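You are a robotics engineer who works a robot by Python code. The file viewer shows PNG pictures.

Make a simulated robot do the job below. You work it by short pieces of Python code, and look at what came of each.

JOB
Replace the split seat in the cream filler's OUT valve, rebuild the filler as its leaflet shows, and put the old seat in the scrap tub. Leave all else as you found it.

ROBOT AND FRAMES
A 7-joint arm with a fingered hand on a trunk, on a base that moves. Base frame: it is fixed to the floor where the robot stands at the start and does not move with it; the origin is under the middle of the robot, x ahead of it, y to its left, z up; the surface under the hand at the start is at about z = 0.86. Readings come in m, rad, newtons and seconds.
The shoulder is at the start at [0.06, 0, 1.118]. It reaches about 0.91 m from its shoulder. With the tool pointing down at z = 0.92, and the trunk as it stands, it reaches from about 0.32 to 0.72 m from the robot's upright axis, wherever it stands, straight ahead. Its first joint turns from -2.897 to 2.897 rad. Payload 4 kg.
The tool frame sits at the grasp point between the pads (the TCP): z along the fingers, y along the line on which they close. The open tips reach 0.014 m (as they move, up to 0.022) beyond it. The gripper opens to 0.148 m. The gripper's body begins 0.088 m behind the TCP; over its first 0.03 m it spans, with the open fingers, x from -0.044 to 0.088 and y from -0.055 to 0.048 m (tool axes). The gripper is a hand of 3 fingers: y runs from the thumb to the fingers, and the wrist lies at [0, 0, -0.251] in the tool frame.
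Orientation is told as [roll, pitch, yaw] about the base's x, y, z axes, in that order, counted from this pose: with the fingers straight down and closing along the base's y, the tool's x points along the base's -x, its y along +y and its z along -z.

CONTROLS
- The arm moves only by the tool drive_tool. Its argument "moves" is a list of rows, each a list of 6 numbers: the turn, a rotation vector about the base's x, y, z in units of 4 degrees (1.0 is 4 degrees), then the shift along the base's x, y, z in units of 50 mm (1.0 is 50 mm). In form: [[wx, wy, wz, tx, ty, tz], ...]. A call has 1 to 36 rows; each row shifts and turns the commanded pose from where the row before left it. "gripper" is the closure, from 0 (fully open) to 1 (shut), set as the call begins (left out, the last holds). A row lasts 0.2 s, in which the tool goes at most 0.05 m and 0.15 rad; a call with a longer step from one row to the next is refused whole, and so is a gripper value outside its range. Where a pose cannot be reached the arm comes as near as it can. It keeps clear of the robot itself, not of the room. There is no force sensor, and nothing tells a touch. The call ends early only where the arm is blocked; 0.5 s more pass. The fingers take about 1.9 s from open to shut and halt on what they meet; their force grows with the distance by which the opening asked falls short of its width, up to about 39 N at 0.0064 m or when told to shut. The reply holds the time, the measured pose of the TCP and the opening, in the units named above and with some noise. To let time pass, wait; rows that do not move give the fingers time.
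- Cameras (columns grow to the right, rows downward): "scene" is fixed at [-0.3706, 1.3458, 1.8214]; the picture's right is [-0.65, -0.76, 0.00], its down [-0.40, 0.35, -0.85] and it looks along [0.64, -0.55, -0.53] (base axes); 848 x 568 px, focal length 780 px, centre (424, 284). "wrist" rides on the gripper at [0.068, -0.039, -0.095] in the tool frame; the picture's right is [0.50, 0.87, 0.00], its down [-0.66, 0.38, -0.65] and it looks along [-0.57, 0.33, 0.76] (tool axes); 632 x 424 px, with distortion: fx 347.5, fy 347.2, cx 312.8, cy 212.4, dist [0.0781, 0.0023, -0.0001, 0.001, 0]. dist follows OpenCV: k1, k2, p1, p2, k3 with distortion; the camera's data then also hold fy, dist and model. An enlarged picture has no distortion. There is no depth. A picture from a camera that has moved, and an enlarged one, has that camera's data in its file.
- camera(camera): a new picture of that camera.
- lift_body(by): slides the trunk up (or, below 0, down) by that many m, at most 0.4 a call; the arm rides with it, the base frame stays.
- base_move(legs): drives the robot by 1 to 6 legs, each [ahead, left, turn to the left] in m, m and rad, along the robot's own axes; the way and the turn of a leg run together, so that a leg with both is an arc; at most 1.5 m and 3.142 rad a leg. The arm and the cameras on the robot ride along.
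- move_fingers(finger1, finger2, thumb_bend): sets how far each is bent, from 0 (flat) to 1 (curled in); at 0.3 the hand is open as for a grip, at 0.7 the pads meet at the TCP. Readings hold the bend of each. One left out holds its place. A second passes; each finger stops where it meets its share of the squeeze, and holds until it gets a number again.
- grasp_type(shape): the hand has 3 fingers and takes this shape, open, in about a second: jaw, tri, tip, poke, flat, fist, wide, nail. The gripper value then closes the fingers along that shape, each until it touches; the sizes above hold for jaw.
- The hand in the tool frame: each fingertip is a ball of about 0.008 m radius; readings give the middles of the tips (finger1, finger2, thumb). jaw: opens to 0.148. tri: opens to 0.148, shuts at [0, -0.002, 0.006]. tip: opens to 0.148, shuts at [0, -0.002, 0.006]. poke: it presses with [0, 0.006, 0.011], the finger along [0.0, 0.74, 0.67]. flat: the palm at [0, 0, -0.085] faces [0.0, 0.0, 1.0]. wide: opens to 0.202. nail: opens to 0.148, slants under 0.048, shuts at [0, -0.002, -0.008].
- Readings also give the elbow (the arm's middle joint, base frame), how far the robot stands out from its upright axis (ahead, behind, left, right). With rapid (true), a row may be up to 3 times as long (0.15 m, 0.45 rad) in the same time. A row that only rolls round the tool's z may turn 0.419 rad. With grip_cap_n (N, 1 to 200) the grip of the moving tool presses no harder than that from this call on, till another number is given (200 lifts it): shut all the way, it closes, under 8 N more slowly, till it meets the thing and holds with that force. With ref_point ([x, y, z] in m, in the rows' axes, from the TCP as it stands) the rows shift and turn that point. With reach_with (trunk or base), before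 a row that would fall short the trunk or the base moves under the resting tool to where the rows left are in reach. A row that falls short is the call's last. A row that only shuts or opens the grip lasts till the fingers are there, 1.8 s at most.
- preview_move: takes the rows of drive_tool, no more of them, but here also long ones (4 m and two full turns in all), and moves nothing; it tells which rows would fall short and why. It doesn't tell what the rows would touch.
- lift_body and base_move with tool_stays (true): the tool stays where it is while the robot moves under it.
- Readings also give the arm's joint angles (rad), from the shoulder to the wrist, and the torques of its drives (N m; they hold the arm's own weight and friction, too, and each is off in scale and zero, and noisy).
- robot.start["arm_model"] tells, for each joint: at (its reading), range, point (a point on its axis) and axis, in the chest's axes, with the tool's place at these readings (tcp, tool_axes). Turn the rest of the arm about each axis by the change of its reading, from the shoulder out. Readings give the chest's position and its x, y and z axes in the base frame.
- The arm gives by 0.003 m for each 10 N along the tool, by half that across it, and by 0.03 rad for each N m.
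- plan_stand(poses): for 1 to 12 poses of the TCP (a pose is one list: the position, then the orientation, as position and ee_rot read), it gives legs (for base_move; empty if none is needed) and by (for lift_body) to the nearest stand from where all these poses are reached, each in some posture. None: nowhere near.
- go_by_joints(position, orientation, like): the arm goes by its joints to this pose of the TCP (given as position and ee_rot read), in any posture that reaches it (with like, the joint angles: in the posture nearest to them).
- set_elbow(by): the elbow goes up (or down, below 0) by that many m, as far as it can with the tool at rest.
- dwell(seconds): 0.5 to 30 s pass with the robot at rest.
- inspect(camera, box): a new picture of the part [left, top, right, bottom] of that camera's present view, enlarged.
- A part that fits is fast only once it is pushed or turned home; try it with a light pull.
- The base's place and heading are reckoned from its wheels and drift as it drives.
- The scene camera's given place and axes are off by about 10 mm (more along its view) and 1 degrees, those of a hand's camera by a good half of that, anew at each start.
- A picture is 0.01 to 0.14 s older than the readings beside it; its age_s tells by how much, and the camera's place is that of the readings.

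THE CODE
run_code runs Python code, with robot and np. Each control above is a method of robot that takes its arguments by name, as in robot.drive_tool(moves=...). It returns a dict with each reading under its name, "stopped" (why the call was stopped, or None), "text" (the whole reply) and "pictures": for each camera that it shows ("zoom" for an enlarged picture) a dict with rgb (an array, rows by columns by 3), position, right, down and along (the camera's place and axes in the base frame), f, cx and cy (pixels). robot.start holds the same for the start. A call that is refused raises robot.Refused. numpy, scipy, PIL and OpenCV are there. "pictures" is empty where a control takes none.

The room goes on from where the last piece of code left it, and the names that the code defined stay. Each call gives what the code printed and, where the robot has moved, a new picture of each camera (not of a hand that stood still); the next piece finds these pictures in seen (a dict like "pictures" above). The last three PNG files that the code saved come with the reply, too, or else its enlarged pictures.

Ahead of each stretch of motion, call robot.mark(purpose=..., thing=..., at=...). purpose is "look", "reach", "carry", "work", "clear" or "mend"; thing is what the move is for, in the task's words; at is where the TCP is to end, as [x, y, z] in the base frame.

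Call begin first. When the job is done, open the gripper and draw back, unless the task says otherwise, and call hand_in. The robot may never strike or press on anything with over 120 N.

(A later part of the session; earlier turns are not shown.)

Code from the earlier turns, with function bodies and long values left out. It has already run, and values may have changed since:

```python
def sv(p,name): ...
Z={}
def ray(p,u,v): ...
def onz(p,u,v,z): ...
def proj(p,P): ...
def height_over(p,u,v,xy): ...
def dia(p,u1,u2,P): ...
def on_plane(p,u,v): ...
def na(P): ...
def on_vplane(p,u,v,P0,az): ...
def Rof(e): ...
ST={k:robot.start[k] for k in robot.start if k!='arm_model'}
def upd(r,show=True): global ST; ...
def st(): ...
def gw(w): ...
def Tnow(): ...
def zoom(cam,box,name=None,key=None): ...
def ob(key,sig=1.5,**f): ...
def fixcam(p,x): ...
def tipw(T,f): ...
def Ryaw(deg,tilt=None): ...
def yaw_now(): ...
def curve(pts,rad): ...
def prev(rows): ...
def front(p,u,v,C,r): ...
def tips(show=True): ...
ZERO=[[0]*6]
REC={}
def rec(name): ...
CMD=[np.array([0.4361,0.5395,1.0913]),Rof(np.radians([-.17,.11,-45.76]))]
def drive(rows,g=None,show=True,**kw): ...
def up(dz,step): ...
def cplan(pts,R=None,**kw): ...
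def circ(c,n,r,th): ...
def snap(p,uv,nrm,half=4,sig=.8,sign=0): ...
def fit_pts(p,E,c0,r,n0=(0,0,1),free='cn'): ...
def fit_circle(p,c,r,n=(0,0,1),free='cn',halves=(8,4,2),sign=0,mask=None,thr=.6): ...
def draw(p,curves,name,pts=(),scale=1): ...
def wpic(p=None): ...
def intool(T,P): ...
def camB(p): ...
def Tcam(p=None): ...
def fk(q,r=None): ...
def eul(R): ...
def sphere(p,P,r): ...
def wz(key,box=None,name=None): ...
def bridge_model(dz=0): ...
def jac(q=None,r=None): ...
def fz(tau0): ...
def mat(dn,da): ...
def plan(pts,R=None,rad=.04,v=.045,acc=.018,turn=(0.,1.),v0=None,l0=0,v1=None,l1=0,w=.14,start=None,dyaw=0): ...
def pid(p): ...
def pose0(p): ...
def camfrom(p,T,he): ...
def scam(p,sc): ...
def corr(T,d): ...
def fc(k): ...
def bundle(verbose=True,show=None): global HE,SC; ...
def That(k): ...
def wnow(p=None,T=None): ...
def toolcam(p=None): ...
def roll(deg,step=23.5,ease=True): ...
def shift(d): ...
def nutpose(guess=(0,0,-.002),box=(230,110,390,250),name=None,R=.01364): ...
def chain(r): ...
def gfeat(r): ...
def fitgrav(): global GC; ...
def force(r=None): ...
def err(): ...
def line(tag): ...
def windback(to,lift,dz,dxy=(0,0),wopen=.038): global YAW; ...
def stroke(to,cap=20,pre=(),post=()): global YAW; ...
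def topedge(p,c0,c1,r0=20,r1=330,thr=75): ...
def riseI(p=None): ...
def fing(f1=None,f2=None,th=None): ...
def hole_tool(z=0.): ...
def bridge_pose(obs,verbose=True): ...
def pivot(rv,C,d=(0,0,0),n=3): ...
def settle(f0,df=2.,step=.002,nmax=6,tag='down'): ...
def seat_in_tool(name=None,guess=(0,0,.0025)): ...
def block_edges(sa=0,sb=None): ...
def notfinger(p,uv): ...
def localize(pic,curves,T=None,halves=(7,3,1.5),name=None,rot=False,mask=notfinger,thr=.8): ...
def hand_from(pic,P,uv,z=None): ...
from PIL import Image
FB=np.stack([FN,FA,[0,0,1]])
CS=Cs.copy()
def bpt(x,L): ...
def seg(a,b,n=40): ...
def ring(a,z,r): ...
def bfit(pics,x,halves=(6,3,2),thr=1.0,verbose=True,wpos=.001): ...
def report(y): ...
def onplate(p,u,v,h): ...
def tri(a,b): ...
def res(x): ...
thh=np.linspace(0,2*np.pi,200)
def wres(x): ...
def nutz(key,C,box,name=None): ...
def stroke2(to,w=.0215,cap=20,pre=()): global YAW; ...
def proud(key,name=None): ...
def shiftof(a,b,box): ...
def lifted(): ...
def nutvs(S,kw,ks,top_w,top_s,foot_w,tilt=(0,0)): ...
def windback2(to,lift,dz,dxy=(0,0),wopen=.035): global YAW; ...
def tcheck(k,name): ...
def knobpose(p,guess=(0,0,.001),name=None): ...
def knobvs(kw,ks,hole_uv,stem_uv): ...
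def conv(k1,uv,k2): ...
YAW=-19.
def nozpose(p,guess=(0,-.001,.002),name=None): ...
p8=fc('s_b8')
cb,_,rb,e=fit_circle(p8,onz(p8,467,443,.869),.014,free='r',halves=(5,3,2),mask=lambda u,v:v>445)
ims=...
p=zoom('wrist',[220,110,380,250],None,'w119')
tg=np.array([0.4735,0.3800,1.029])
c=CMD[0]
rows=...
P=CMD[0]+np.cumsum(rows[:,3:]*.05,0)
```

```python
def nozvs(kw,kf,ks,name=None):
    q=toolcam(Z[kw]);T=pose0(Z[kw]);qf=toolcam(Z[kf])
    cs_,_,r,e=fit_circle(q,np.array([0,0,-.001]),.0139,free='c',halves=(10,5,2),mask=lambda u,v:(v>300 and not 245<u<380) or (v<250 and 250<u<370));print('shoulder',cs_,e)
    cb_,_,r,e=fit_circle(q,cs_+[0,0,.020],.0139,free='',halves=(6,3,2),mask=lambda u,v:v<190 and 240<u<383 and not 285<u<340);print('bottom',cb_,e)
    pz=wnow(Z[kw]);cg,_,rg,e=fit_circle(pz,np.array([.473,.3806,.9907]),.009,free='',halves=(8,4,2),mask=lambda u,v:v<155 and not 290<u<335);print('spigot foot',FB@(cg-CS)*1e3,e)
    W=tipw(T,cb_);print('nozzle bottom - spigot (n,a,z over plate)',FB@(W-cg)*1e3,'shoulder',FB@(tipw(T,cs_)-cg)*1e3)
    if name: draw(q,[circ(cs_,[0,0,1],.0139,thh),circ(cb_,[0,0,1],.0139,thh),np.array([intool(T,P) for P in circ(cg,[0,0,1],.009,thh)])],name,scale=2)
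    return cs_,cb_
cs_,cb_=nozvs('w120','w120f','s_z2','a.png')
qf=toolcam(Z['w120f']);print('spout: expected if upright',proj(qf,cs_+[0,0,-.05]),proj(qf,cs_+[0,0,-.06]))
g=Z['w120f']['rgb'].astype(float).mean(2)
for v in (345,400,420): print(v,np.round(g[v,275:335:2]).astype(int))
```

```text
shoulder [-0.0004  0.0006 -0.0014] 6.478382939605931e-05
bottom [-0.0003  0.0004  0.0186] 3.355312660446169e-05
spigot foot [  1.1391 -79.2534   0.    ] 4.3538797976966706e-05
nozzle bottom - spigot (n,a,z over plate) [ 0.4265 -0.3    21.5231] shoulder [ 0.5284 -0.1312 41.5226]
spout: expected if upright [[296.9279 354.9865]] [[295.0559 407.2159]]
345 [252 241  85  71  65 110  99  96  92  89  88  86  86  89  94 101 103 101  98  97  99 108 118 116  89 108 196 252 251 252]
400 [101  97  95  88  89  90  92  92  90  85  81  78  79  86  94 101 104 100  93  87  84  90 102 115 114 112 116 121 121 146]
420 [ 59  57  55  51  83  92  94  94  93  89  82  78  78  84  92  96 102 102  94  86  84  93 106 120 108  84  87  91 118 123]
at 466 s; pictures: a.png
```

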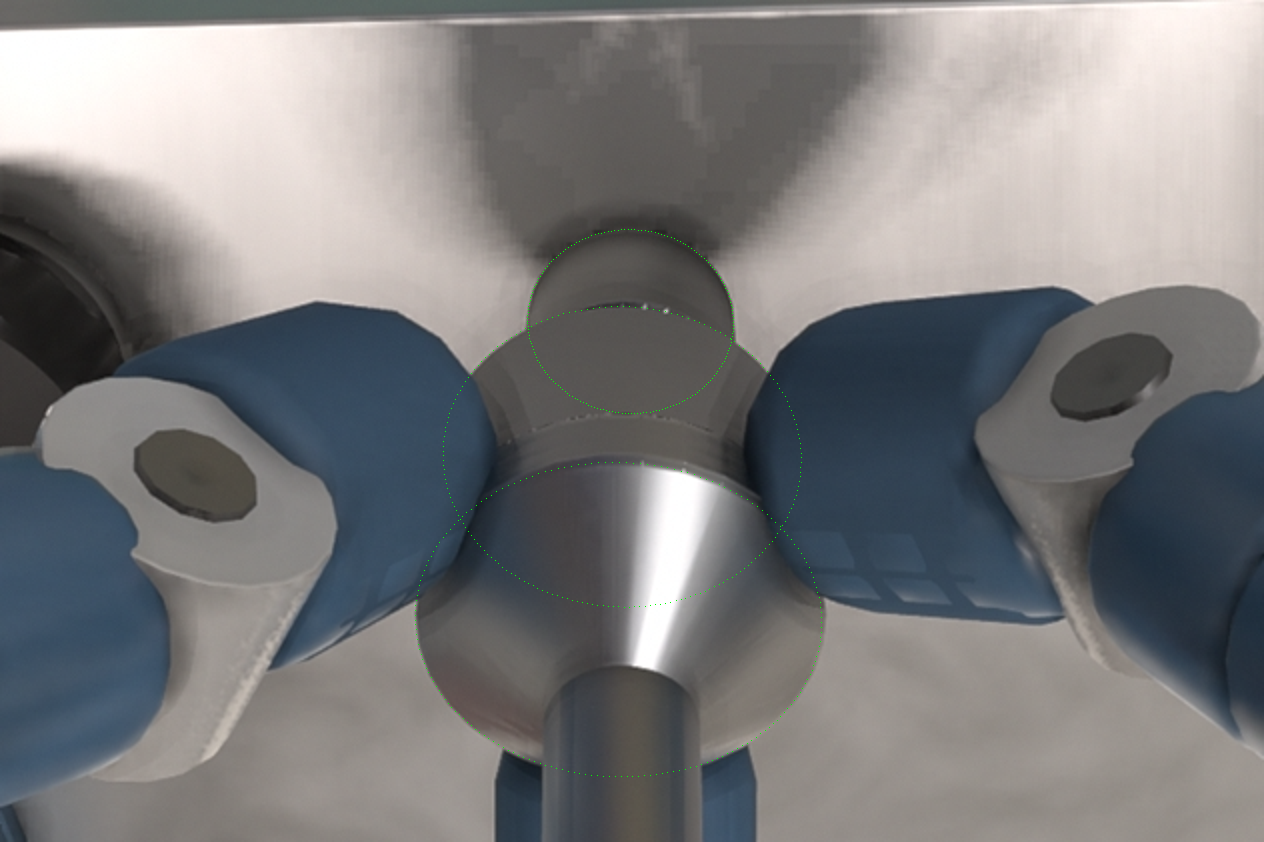

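```python
robot.mark(purpose="work",thing="nozzle",at=[0.4733,0.3801,1.004])
drive(shift([-.0002,.0001,-.003])+up(-.009,.003),show=False);f,_=line('in')
if f[2]<8:
    drive(up(-.0095,.0032),show=False);f,_=line('in2')
    for i in range(2):
        if f[2]>10: break
        drive(shift([0,0,-.0025]),show=False);f,_=line('press')
tips();wz('w121f',None,'a.png');zoom('wrist',[210,70,400,250],'b.png','w121');zoom('scene',[484,255,544,315],'c.png','s_z3')
```

```text
in t 466.7 yaw -19 cmd [0.4733 0.3801 1.017 ] rd [-1.2  0.6  2.2] w 0.0286 ctr [0.1 0.2 3.7] cw [-0.   0.2] F [-1.7 -0.9  2.1] t7 -0.01 q -0.97 -1.031 
in2 t 467.5 yaw -19 cmd [0.4733 0.3801 1.0075] rd [-0.8 -0.5  5. ] w 0.0291 ctr [-0.5  0.6  4.1] cw [0.6 0.4] F [-0.6  0.7  8.9] t7 0.05 q -0.956 -1.042 
press t 468.0 yaw -19 cmd [0.4733 0.3801 1.005 ] rd [-1.9 -0.2  6. ] w 0.0291 ctr [0.  0.3 4.1] cw [0.1 0.3] F [-1.1  0.3 14.5] t7 -0.04 q -0.955 -1.044 
   tips [[0.0163, 0.0086, 0.004], [-0.0159, 0.0092, 0.0044], [-0.0004, -0.018, 0.0038]] centre(tool) [0.     0.0003] d 0.0205 world [0.4715 0.3802 1.0069]
at 468 s; pictures: scene, wrist, a.png, b.png, c.png
```

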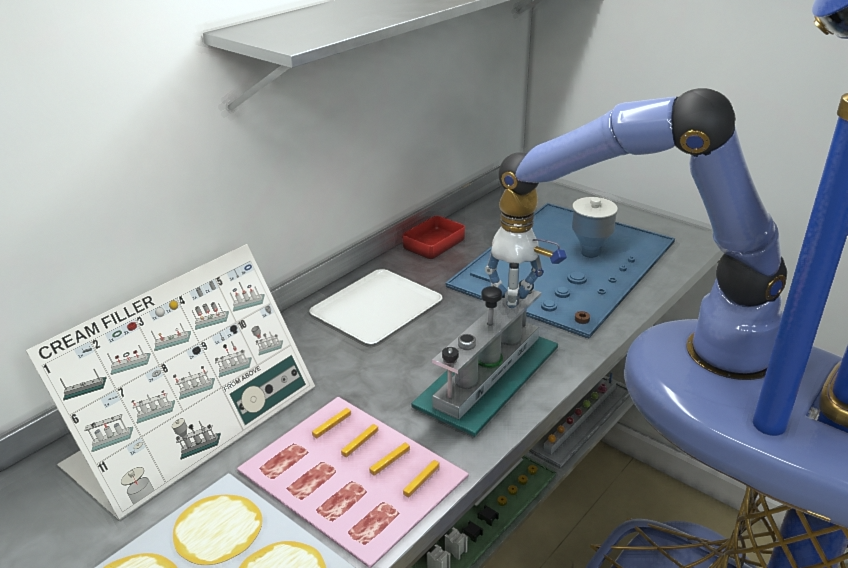

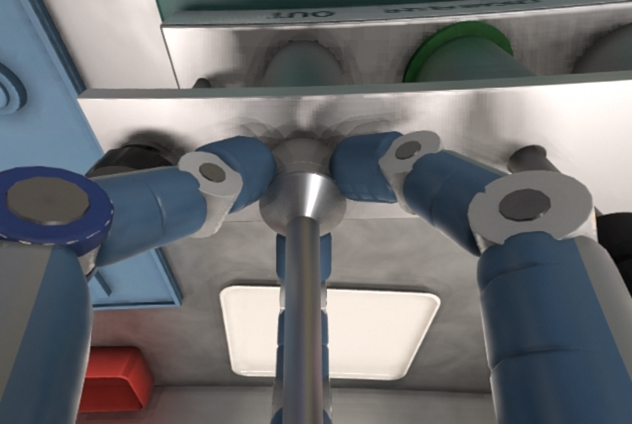

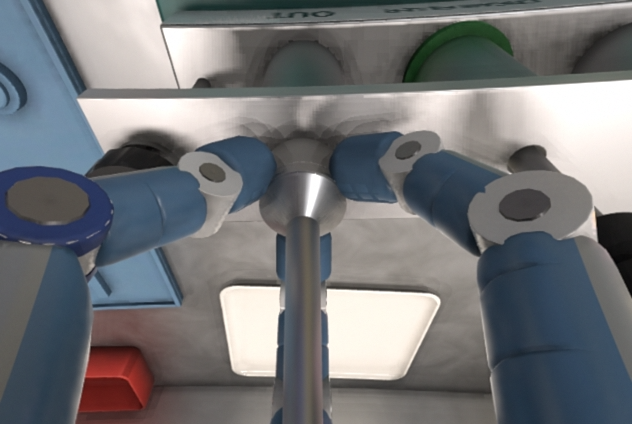

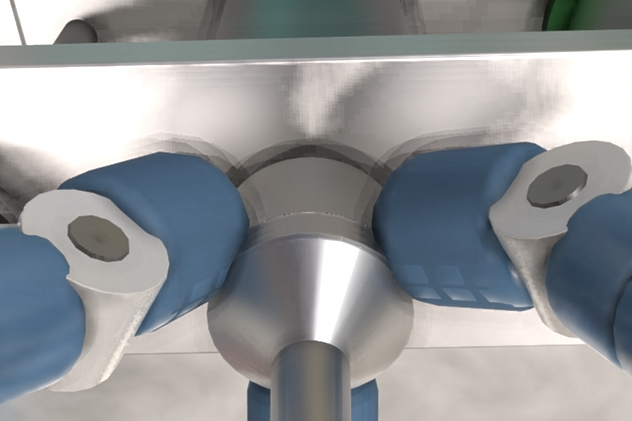

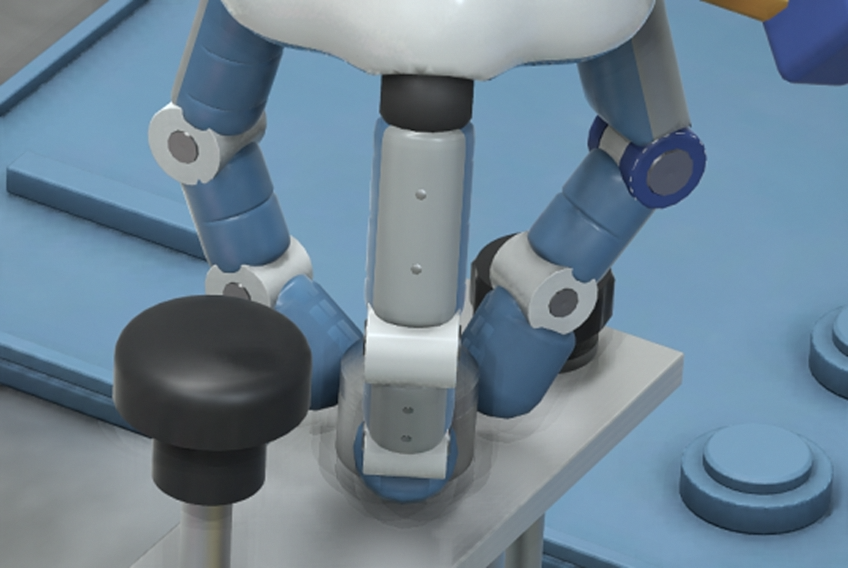

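```python
zoom('scene',[498,284,526,312],'a.png','s_z4');ps=fc('s_z4');SN=np.array([.4730,.3806,.9907])
cg,_,rg,e=fit_circle(fc('s_z2'),SN.copy(),.009,free='',halves=(5,3,2),mask=lambda u,v:v>462);print(cg,e);SN=cg
draw(ps,[circ(SN,[0,0,1],.014,thh),circ(SN+[0,0,.020],[0,0,1],.014,thh)],'b.png',scale=2)
q=fc('s_out');u,v=proj(q,SN)[0];print(u,v)
im=Image.fromarray(q['rgb']);draw(q,[circ(np.array([.4728,.3798,.9907]),[0,0,1],.014,thh),circ(np.array([.4728,.3798,1.0107]),[0,0,1],.014,thh)],'c.png',scale=3)
Image.open('c.png').crop((int(3*u-300),int(3*v-450),int(3*u+300),int(3*v+200))).save('c.png')
T=pose0(Z['w121']);q=toolcam(Z['w121']);cs_,_,r,e=fit_circle(q,np.array([0,0,-.002]),.0139,free='c',halves=(10,5,2),mask=lambda u,v:(v>305 and not 245<u<380) or (v<255 and 250<u<370));print(cs_,tipw(T,cs_))
```

```text
[0.4728 0.3808 0.9907] 7.865013280594461e-05
357.2610924718356 397.99101858907386
[ 0.0001  0.0004 -0.0032] [0.472  0.3809 1.0143]
at 468 s; pictures: a.png, b.png, c.png
```

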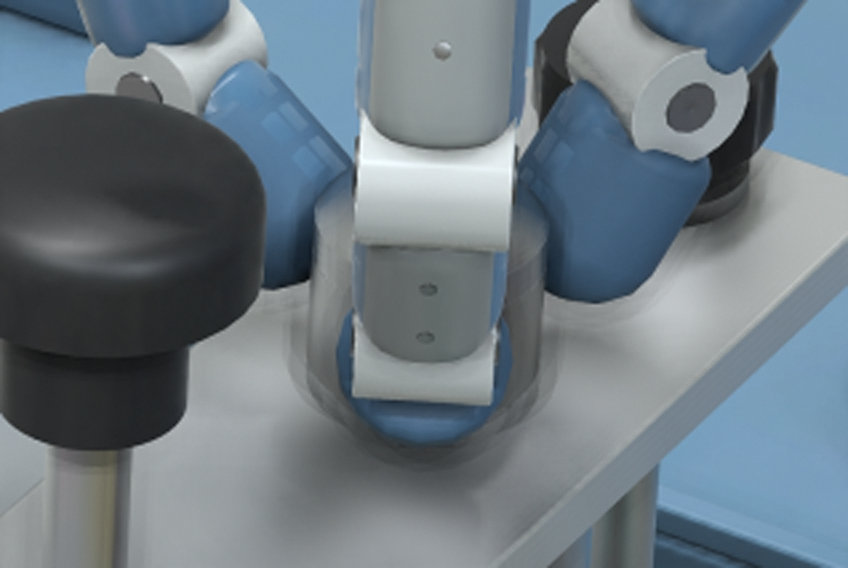

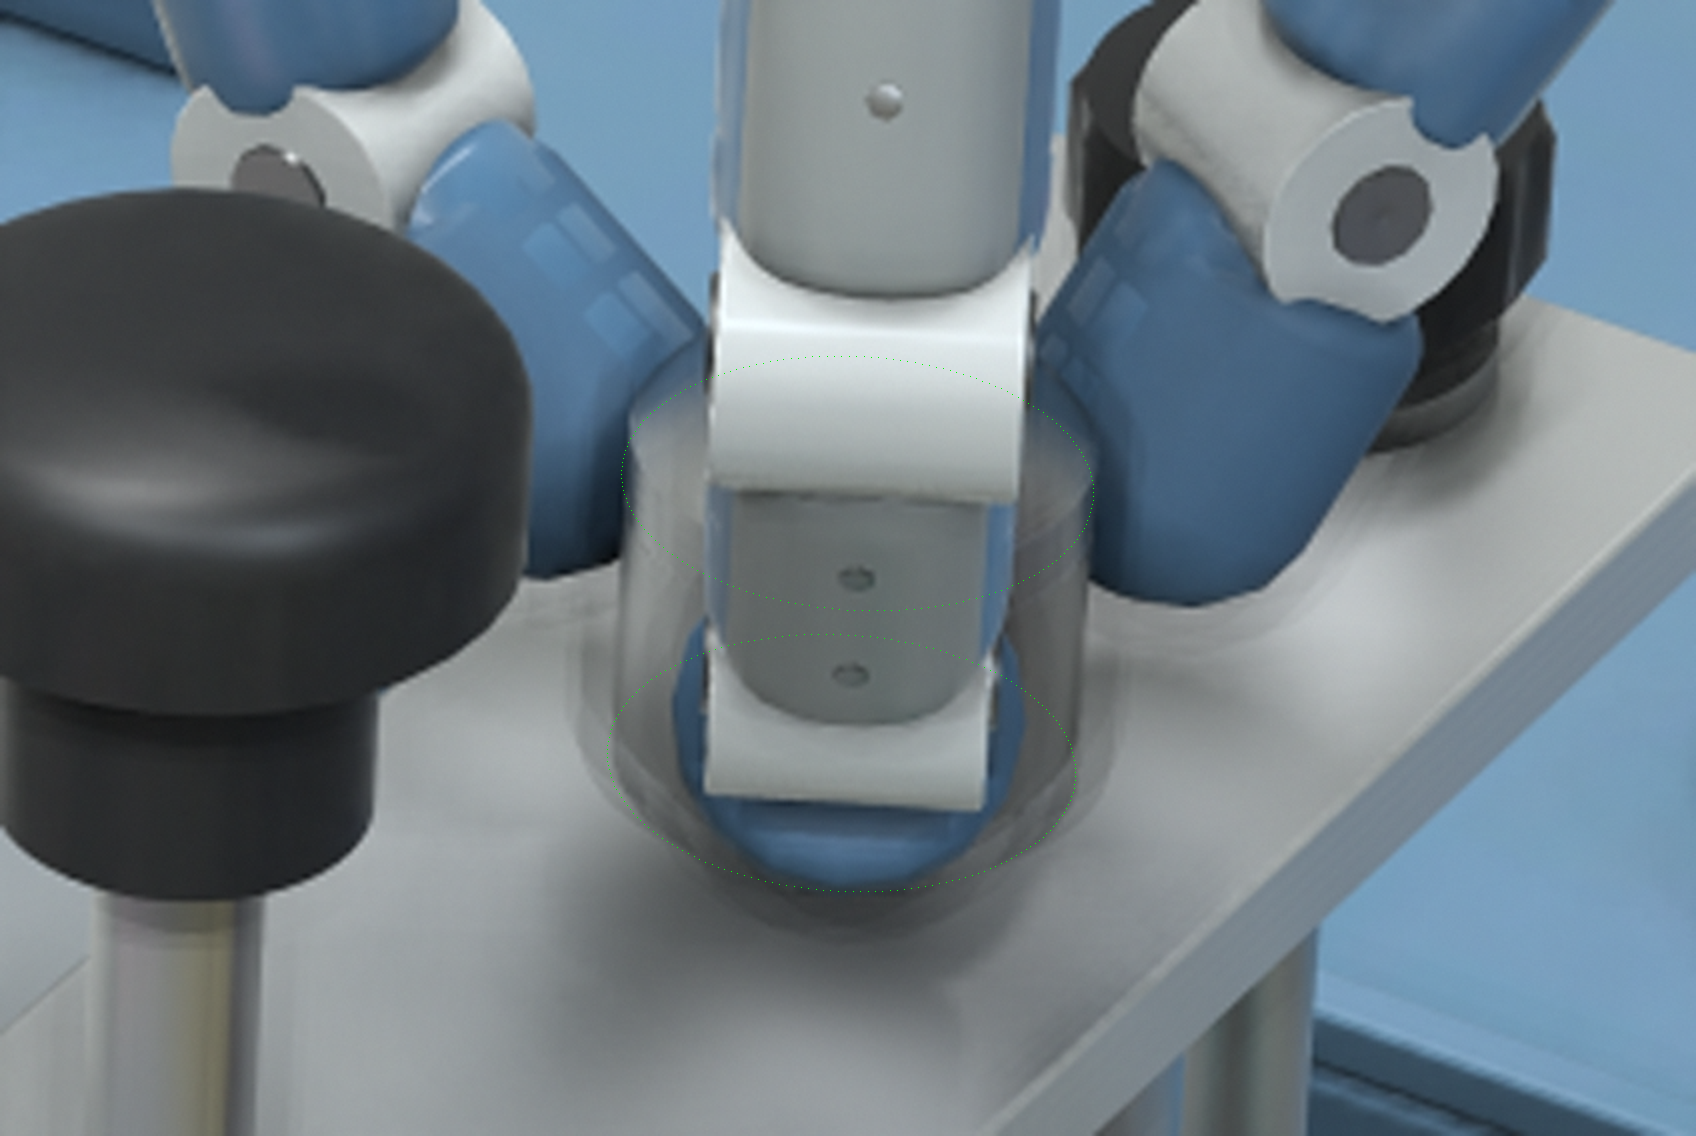

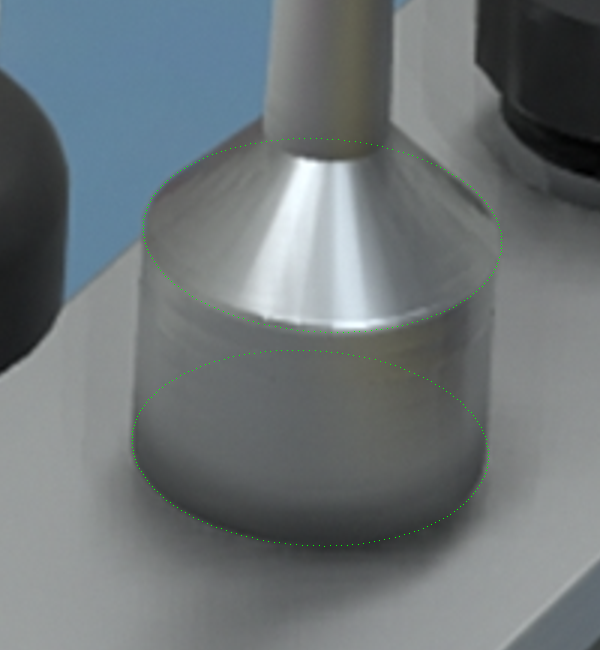

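```python
def nozh(k='w122',name=None):
    p=zoom('wrist',[210,70,400,250],name,k);T=pose0(p);q=toolcam(p)
    cs_,_,r,e=fit_circle(q,np.array([0,0,-.003]),.0139,free='c',halves=(10,5,2),mask=lambda u,v:(v>305 and not 245<u<380) or (v<258 and 250<u<370));print('  shoulder in tool',cs_,'world z',round(tipw(T,cs_)[2],4));return tipw(T,cs_)[2]
drive(up(-.003,.0015),g=gw(.021),grip_cap_n=30,show=False);f,_=line('press');z=nozh()
if z>1.0122 and f[2]<28:
    drive(up(-.003,.0015),show=False);f,_=line('press');z=nozh()
tips();zoom('scene',[498,284,526,312],None,'s_z5');ps=fc('s_z5')
draw(ps,[circ(SN,[0,0,1],.014,thh),circ(SN+[0,0,.020],[0,0,1],.014,thh)],'b.png',scale=2)
```

```text
press t 468.8 yaw -19 cmd [0.4733 0.3801 1.002 ] rd [-0.5  0.7  3.6] w 0.0299 ctr [-0.   0.2  3.6] cw [0.1 0.2] F [-1.1 -0.6 11.9] t7 -0.04 q -0.948 -1.047 
  shoulder in tool [-0.0001  0.0004 -0.0041] world z 1.0101
   tips [[0.0155, 0.0098, 0.0037], [-0.0157, 0.0096, 0.0033], [-0.0004, -0.018, 0.0038]] centre(tool) [-0.      0.0002] d 0.0205 world [0.4729 0.381  1.002 ]
at 469 s; pictures: scene, wrist, b.png
```

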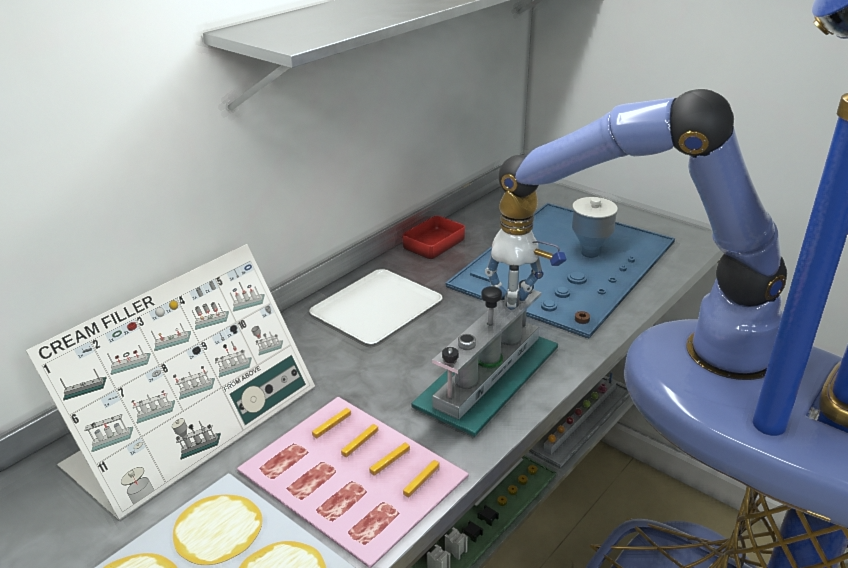

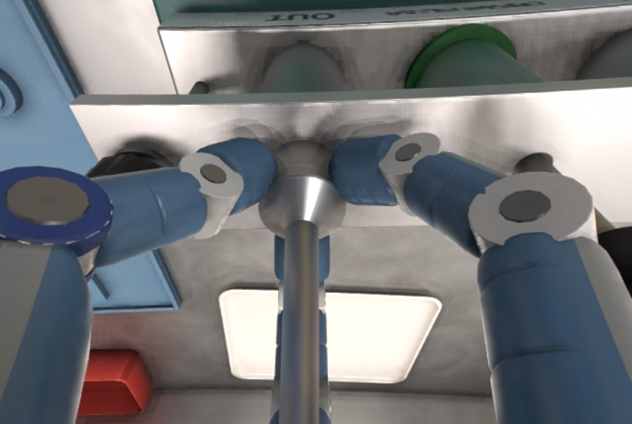

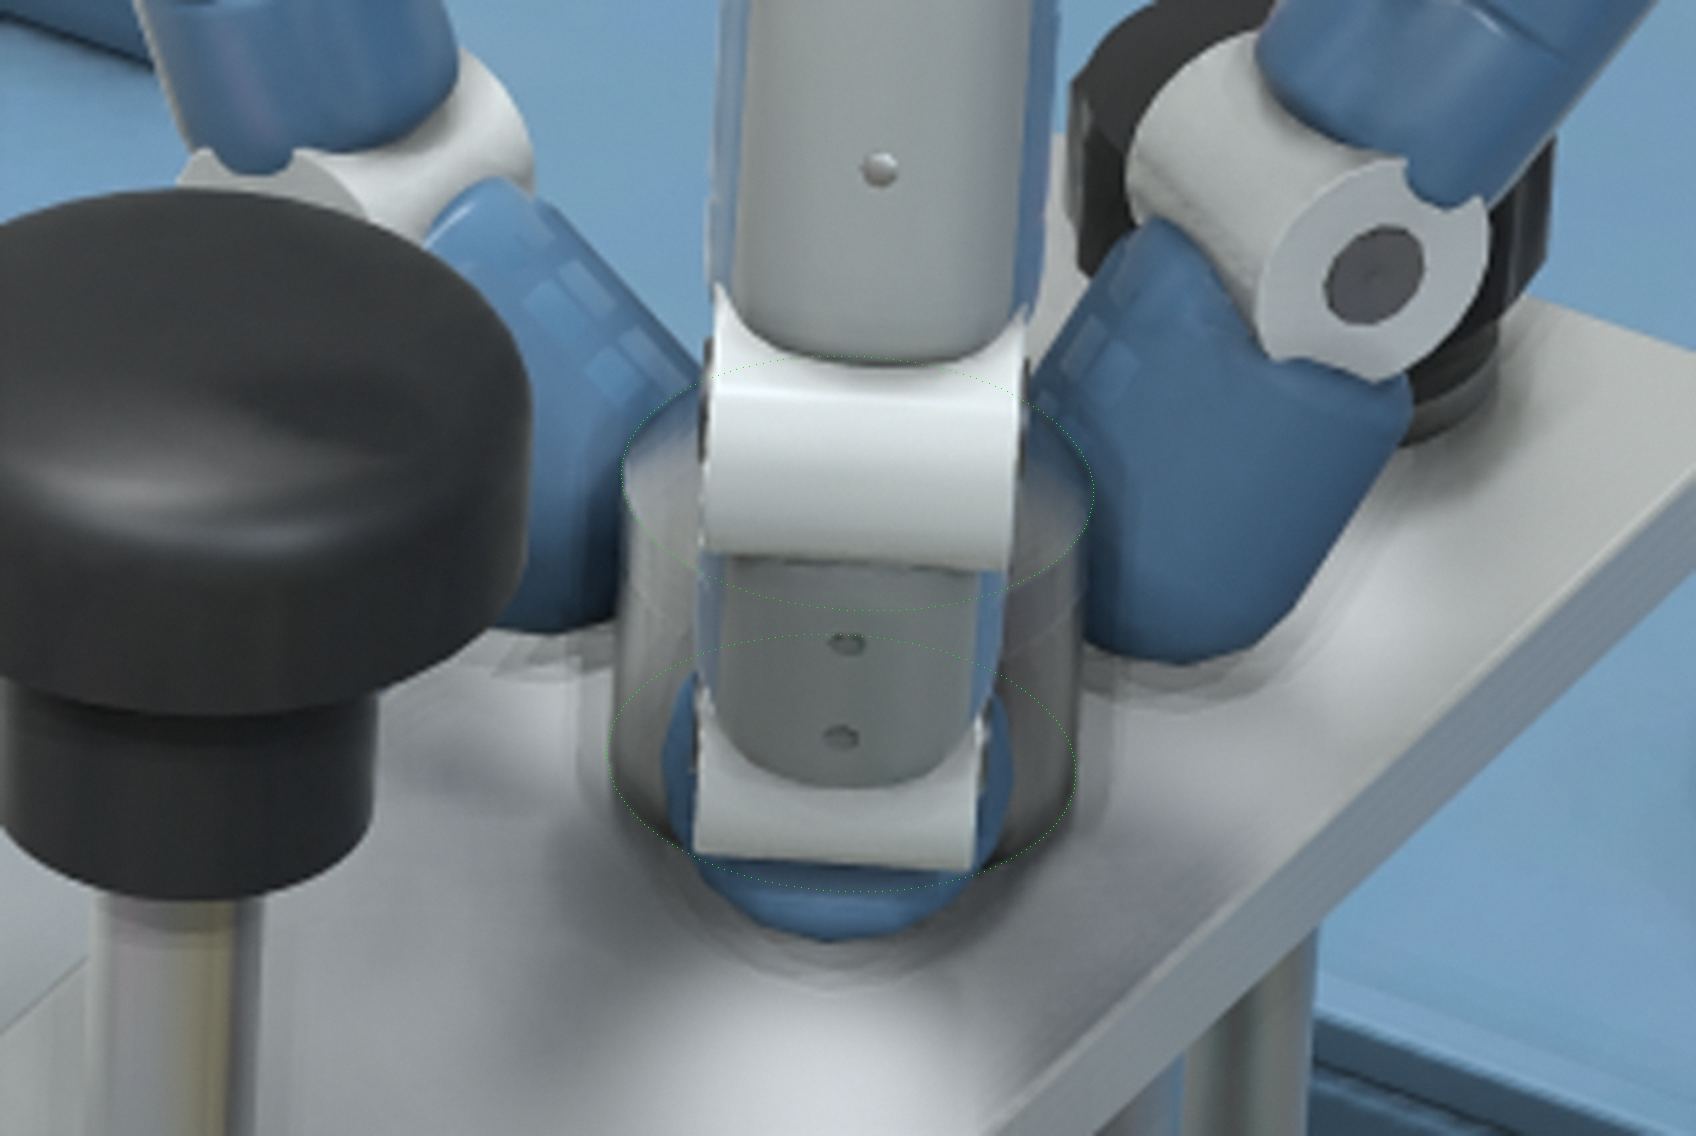

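```python
drive(up(.0055,.0028),show=False);f,_=line('pull');z=nozh()
if f[2]>-2:
    drive(up(.001,.001),show=False);f,_=line('pull');z=nozh()
zoom('scene',[498,284,526,312],None,'s_z6');ps=fc('s_z6')
draw(ps,[circ(SN,[0,0,1],.014,thh),circ(SN+[0,0,.020],[0,0,1],.014,thh)],'b.png',scale=1)
zoom('scene',[555,185,635,265],'a.png','s_h0')
```

```text
pull t 469.7 yaw -19 cmd [0.4733 0.3801 1.0075] rd [-0.7  0.  -0.4] w 0.0297 ctr [-0.   0.2  3.6] cw [0.1 0.2] F [-1.1  1.6 -2.6] t7 0.09 q -0.976 -1.063 
  shoulder in tool [ 0.      0.0005 -0.0036] world z 1.0108
at 470 s; pictures: scene, wrist, b.png, a.png
```

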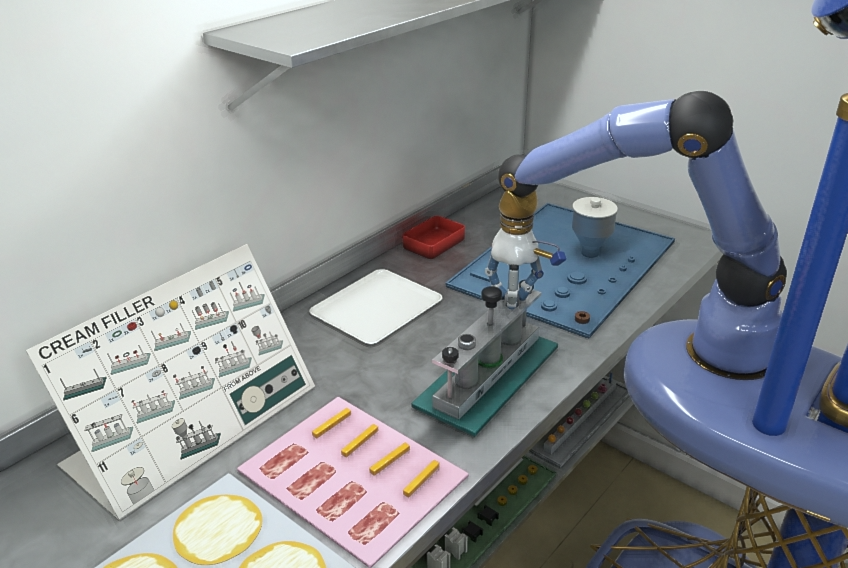

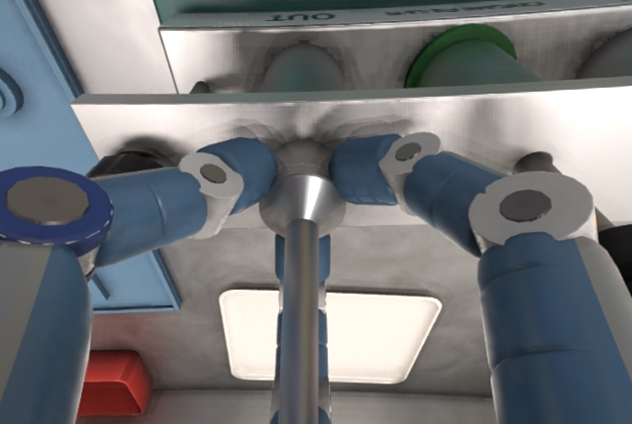

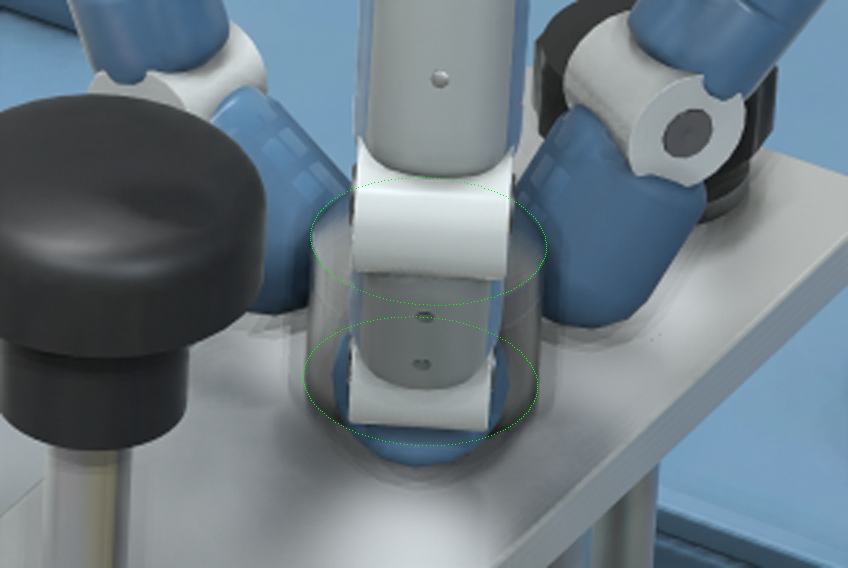

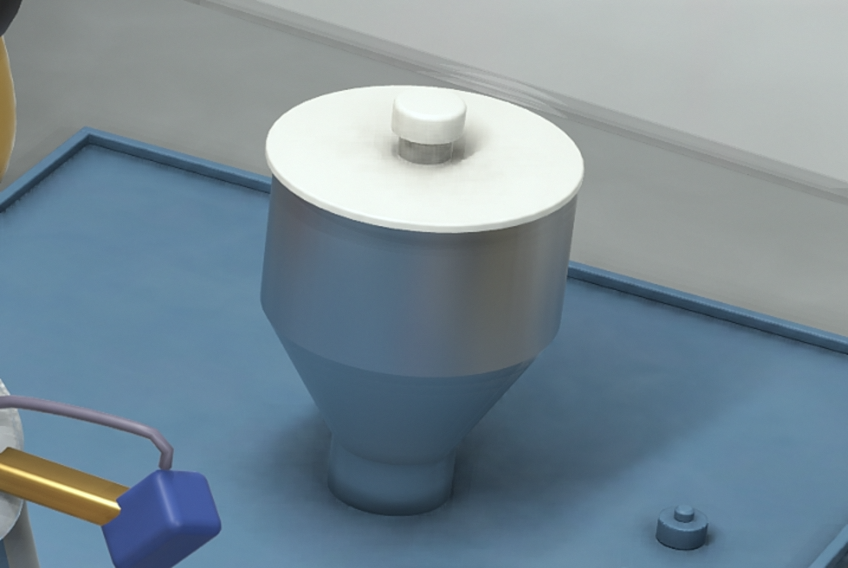

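```python
ph=fc('s_h0')
cb,_,rb,e=fit_circle(ph,onz(ph,391,484,.869),.021,free='r',halves=(6,3,2),mask=lambda u,v:v>484);print('neck',cb,rb,e)
cl,nl,rl,e=fit_circle(ph,onz(ph,425,157,.997),.0518,free='r',halves=(6,3,2),mask=lambda u,v:v<160);print('lid',cl,rl,e)
print('cone start',height_over(ph,412,376,cb[:2]+.05*np.array([-.56,.83])),'neck top',height_over(ph,393,464,cb[:2]+rb*np.array([-.56,.83])),'knob',height_over(ph,429,103,cb[:2]))
robot.mark(purpose="clear",thing="nozzle",at=[0.4733,0.3801,1.10])
drive(ZERO,g=gw(.042),show=False);line('open')
drive([[0,0,0,0,0,.12],[0,0,0,0,0,.35],[0,0,0,0,0,.6],[0,0,0,0,0,.55],[0,0,0,0,0,.3]],show=False);line('up')
zoom('scene',[480,255,560,325],'a.png','s_z7')
```

```text
neck [ 0.6172 -0.0633  0.869 ] 0.020949896491859656 6.589071568303788e-05
lid [ 0.6168 -0.0608  0.997 ] 0.05149657232247528 5.8826219759177546e-05
cone start [ 0.5857 -0.0242  0.939 ] neck top [ 0.6046 -0.0465  0.8892] knob [ 0.6182 -0.0626  1.0141]
open t 470.9 yaw -19 cmd [0.4733 0.3801 1.0075] rd [-0.2 -0.1 -1.1] w 0.0421 ctr [ 0.9 -0.5  5.1] cw [-1.  -0.2] F [0.  0.  0.1] t7 0.03 q -0.976 -1.063 
up t 472.4 yaw -19 cmd [0.4733 0.3801 1.1035] rd [-0.4  0.5  1.9] w 0.0414 ctr [-0.5  0.7  5.9] cw [0.7 0.5] F [ 0.4 -0.1  0.5] t7 0.01 q -1.082 -0.93
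at 472 s; pictures: scene, wrist, a.png
```

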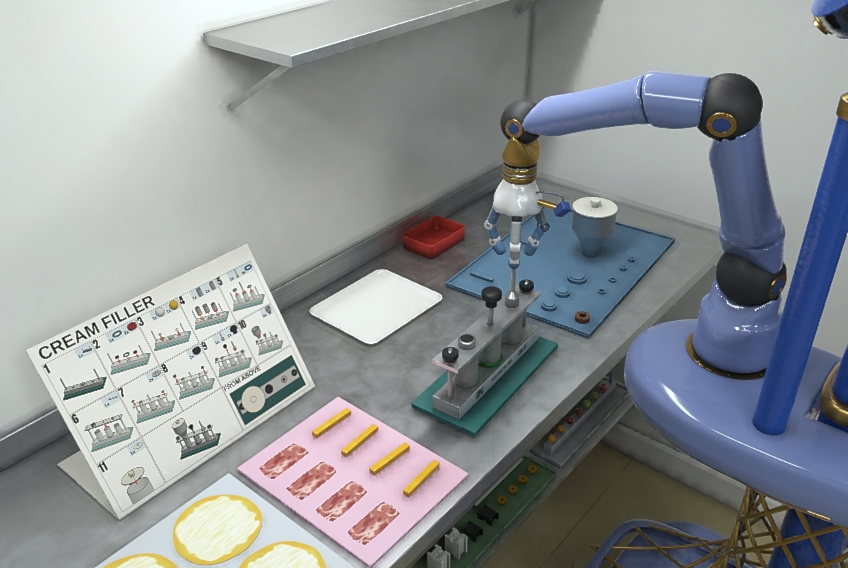

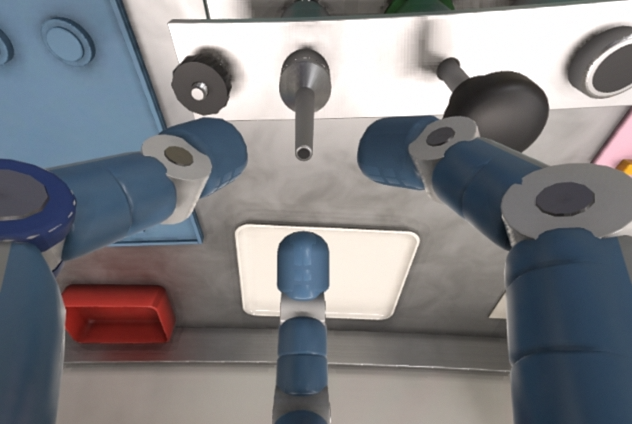

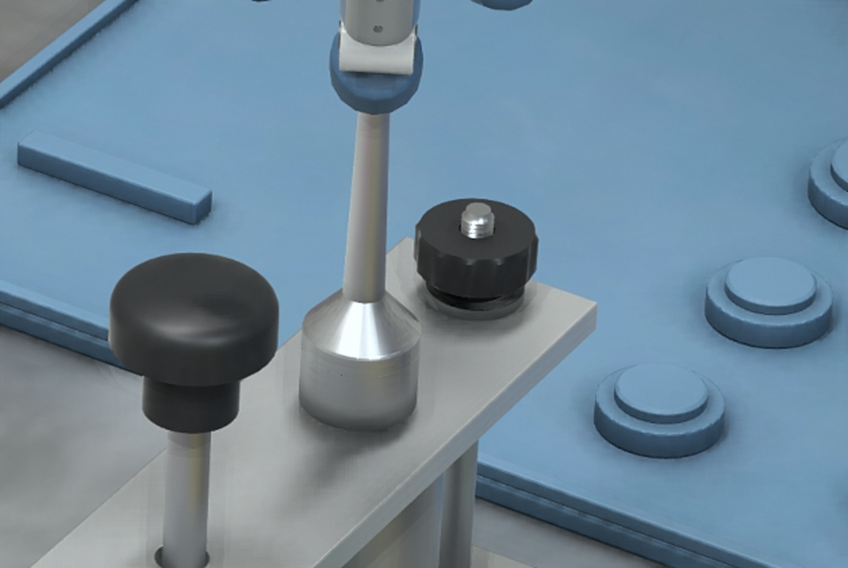

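```python
tg=np.array([0.6178,-0.0615,1.02]);c=CMD[0]
robot.mark(purpose="reach",thing="hopper with lid",at=[tg[0],tg[1],0.97])
rows=cplan([[0.49,0.33,1.108],[tg[0]-.004,tg[1]+.015,1.075],tg],dyaw=-46-YAW,turn=(.1,.8),rad=.04,v1=.02,l1=.02)
P=CMD[0]+np.cumsum(rows[:,3:]*.05,0);print(P.round(3))
drive(rows,g=gw(.128),grip_cap_n=30,show=False);YAW=-46.;line('hover');tips();wz('w123',None,'a.png')
def lidpose(p,guess,name=None,free='cn',mask=None):
    q=toolcam(p);c,n,r,e=fit_circle(q,np.array(guess,float),.0516,free=free,halves=(10,5,2),mask=mask)
    if name: draw(q,[circ(c,n,.0516,thh)],name,pts=[c],scale=2)
    return c,n,e
c,n,e=lidpose(Z['w123'],[0,0,.024],'b.png',free='c');print(c,n,e,tipw(pose0(Z['w123']),c))
```

```text
[[ 0.479  0.363  1.105]
 [ 0.49   0.329  1.106]
 [ 0.504  0.286  1.104]
 [ 0.518  0.244  1.1  ]
 [ 0.532  0.201  1.097]
 [ 0.546  0.159  1.093]
 [ 0.56   0.116  1.089]
 [ 0.574  0.074  1.086]
 [ 0.588  0.031  1.082]
 [ 0.602 -0.011  1.078]
 [ 0.613 -0.046  1.059]
 [ 0.617 -0.057  1.036]
 [ 0.618 -0.061  1.02 ]]
hover t 475.6 yaw -46 cmd [ 0.6178 -0.0615  1.02  ] rd [-0.6 -0.4 -1.6] w 0.127 ctr [0.1 0.6 6.1] cw [0.3 0.5] F [-0.1  0.   0.6] t7 0.02 q -0.958 -1.625 
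   tips [[0.0625, 0.0362, 0.0063], [-0.0625, 0.0358, 0.0055], [0.0001, -0.0713, 0.0064]] centre(tool) [0.0001 0.0006] d 0.1277 world [ 0.6175 -0.0614  1.0123]
[0.0009 0.001  0.0211] [0. 0. 1.] 6.789285872408485e-05 [ 0.6175 -0.0599  0.9974]
at 476 s; pictures: scene, wrist, a.png, b.png
```

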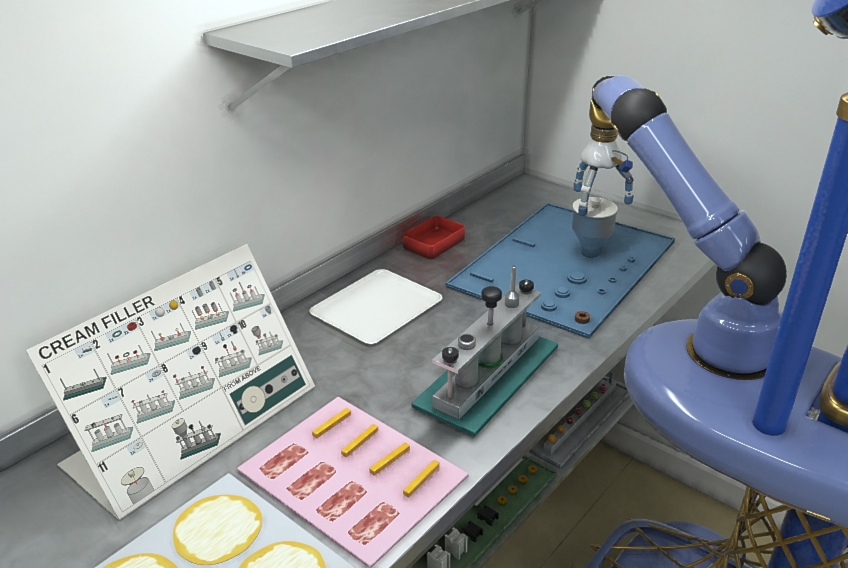

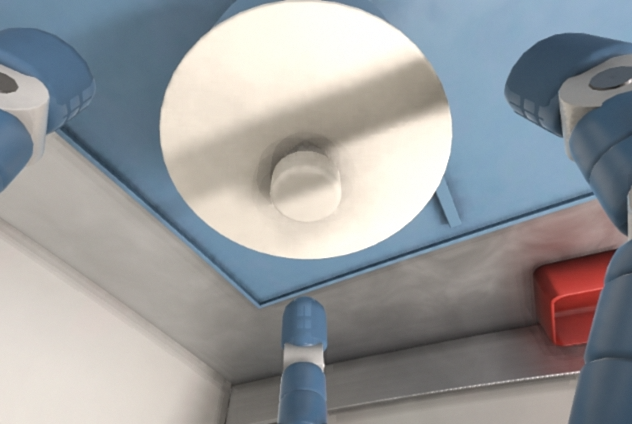

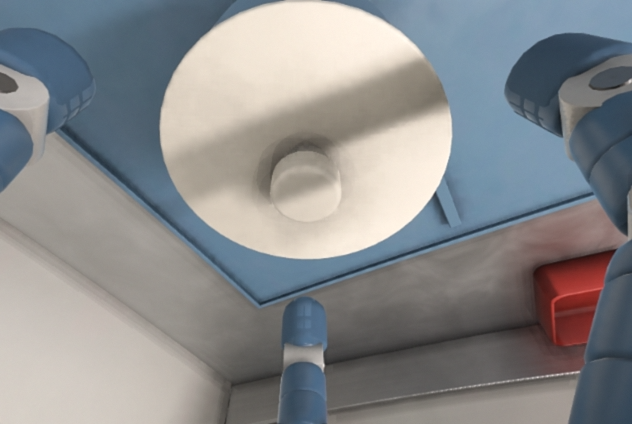

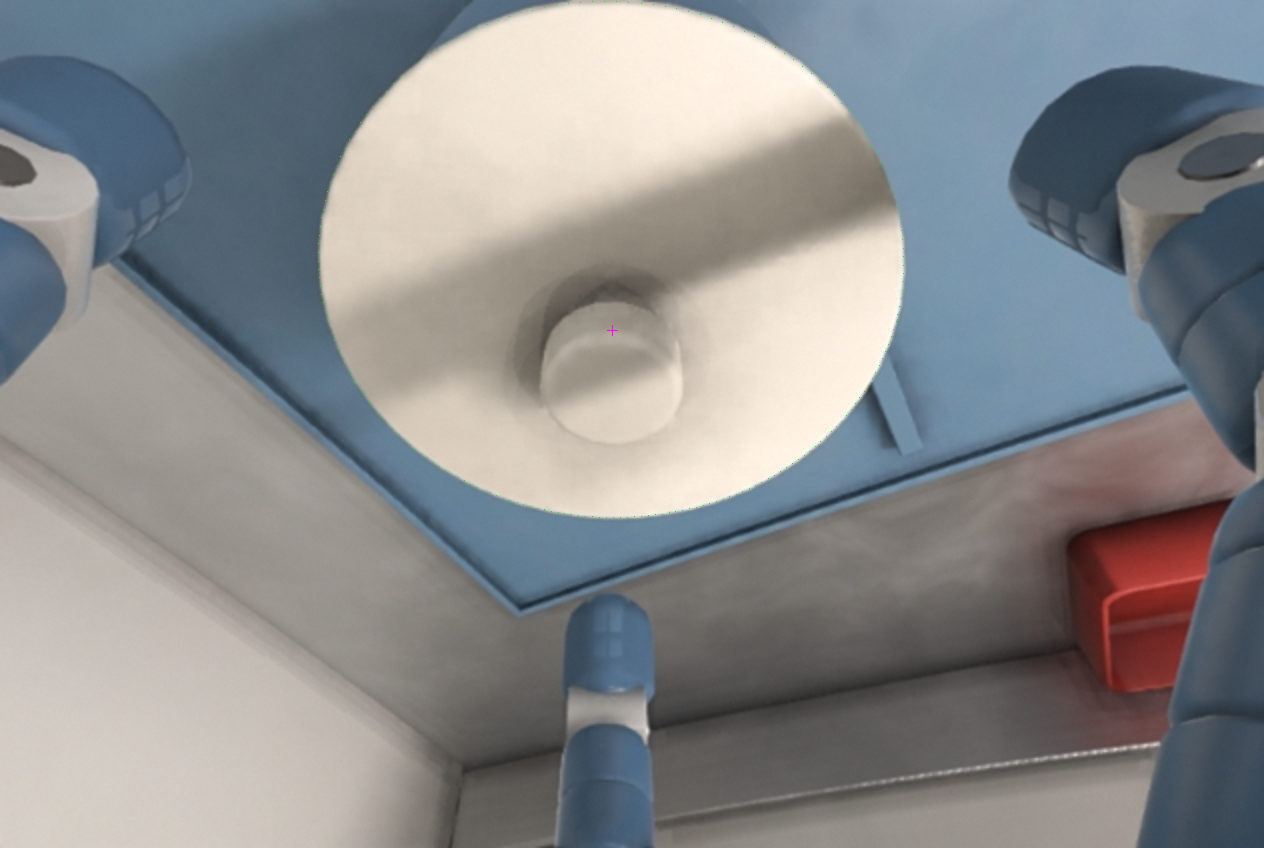

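```python
drive([[0,0,0,0,.005,-.16],[0,0,0,0,.005,-.3],[0,0,0,0,0,-.3],[0,0,0,0,0,-.14],[0,0,0,0,0,-.06]],show=False);line('down')
c,n,e=lidpose(wz('w124'),[0,0,-.025],None);print(c,np.degrees(n),e)
drive(ZERO,g=gw(.0935),grip_cap_n=30,show=False);line('grip');tips()
c,n,e=lidpose(wz('w125',None,'a.png'),[0,0,-.025],'b.png');print(c,np.degrees(n),e)
zoom('scene',[555,175,635,265],'c.png','s_h1')
```

```text
down t 477.1 yaw -46 cmd [ 0.6178 -0.061   0.972 ] rd [-2.6 -0.7  0.1] w 0.127 ctr [0.1 0.6 6.1] cw [0.3 0.5] F [-0.2  0.3  1.2] t7 0.04 q -0.906 -1.653 
[-0.0001  0.0012 -0.0259] [-0.4934  0.1696 57.2934] 0.0001015895117762039
grip t 478.6 yaw -46 cmd [ 0.6178 -0.061   0.972 ] rd [-2.2 -0.5 -0.4] w 0.0937 ctr [-1.9 -2.5  6.1] cw [-0.4 -3.1] F [0.8 0.8 0.2] t7 -0.02 q -0.906 -1.653 
   tips [[0.0455, 0.0251, 0.0056], [-0.0482, 0.0269, 0.0062], [0.0002, -0.0573, 0.0065]] centre(tool) [-0.0019 -0.0025] d 0.0937 world [ 0.6152 -0.0646  0.9655]
[-0.0001 -0.0008 -0.0266] [-0.5023  0.8623 57.2871] 8.980320699185709e-05
at 479 s; pictures: scene, wrist, a.png, b.png, c.png
```

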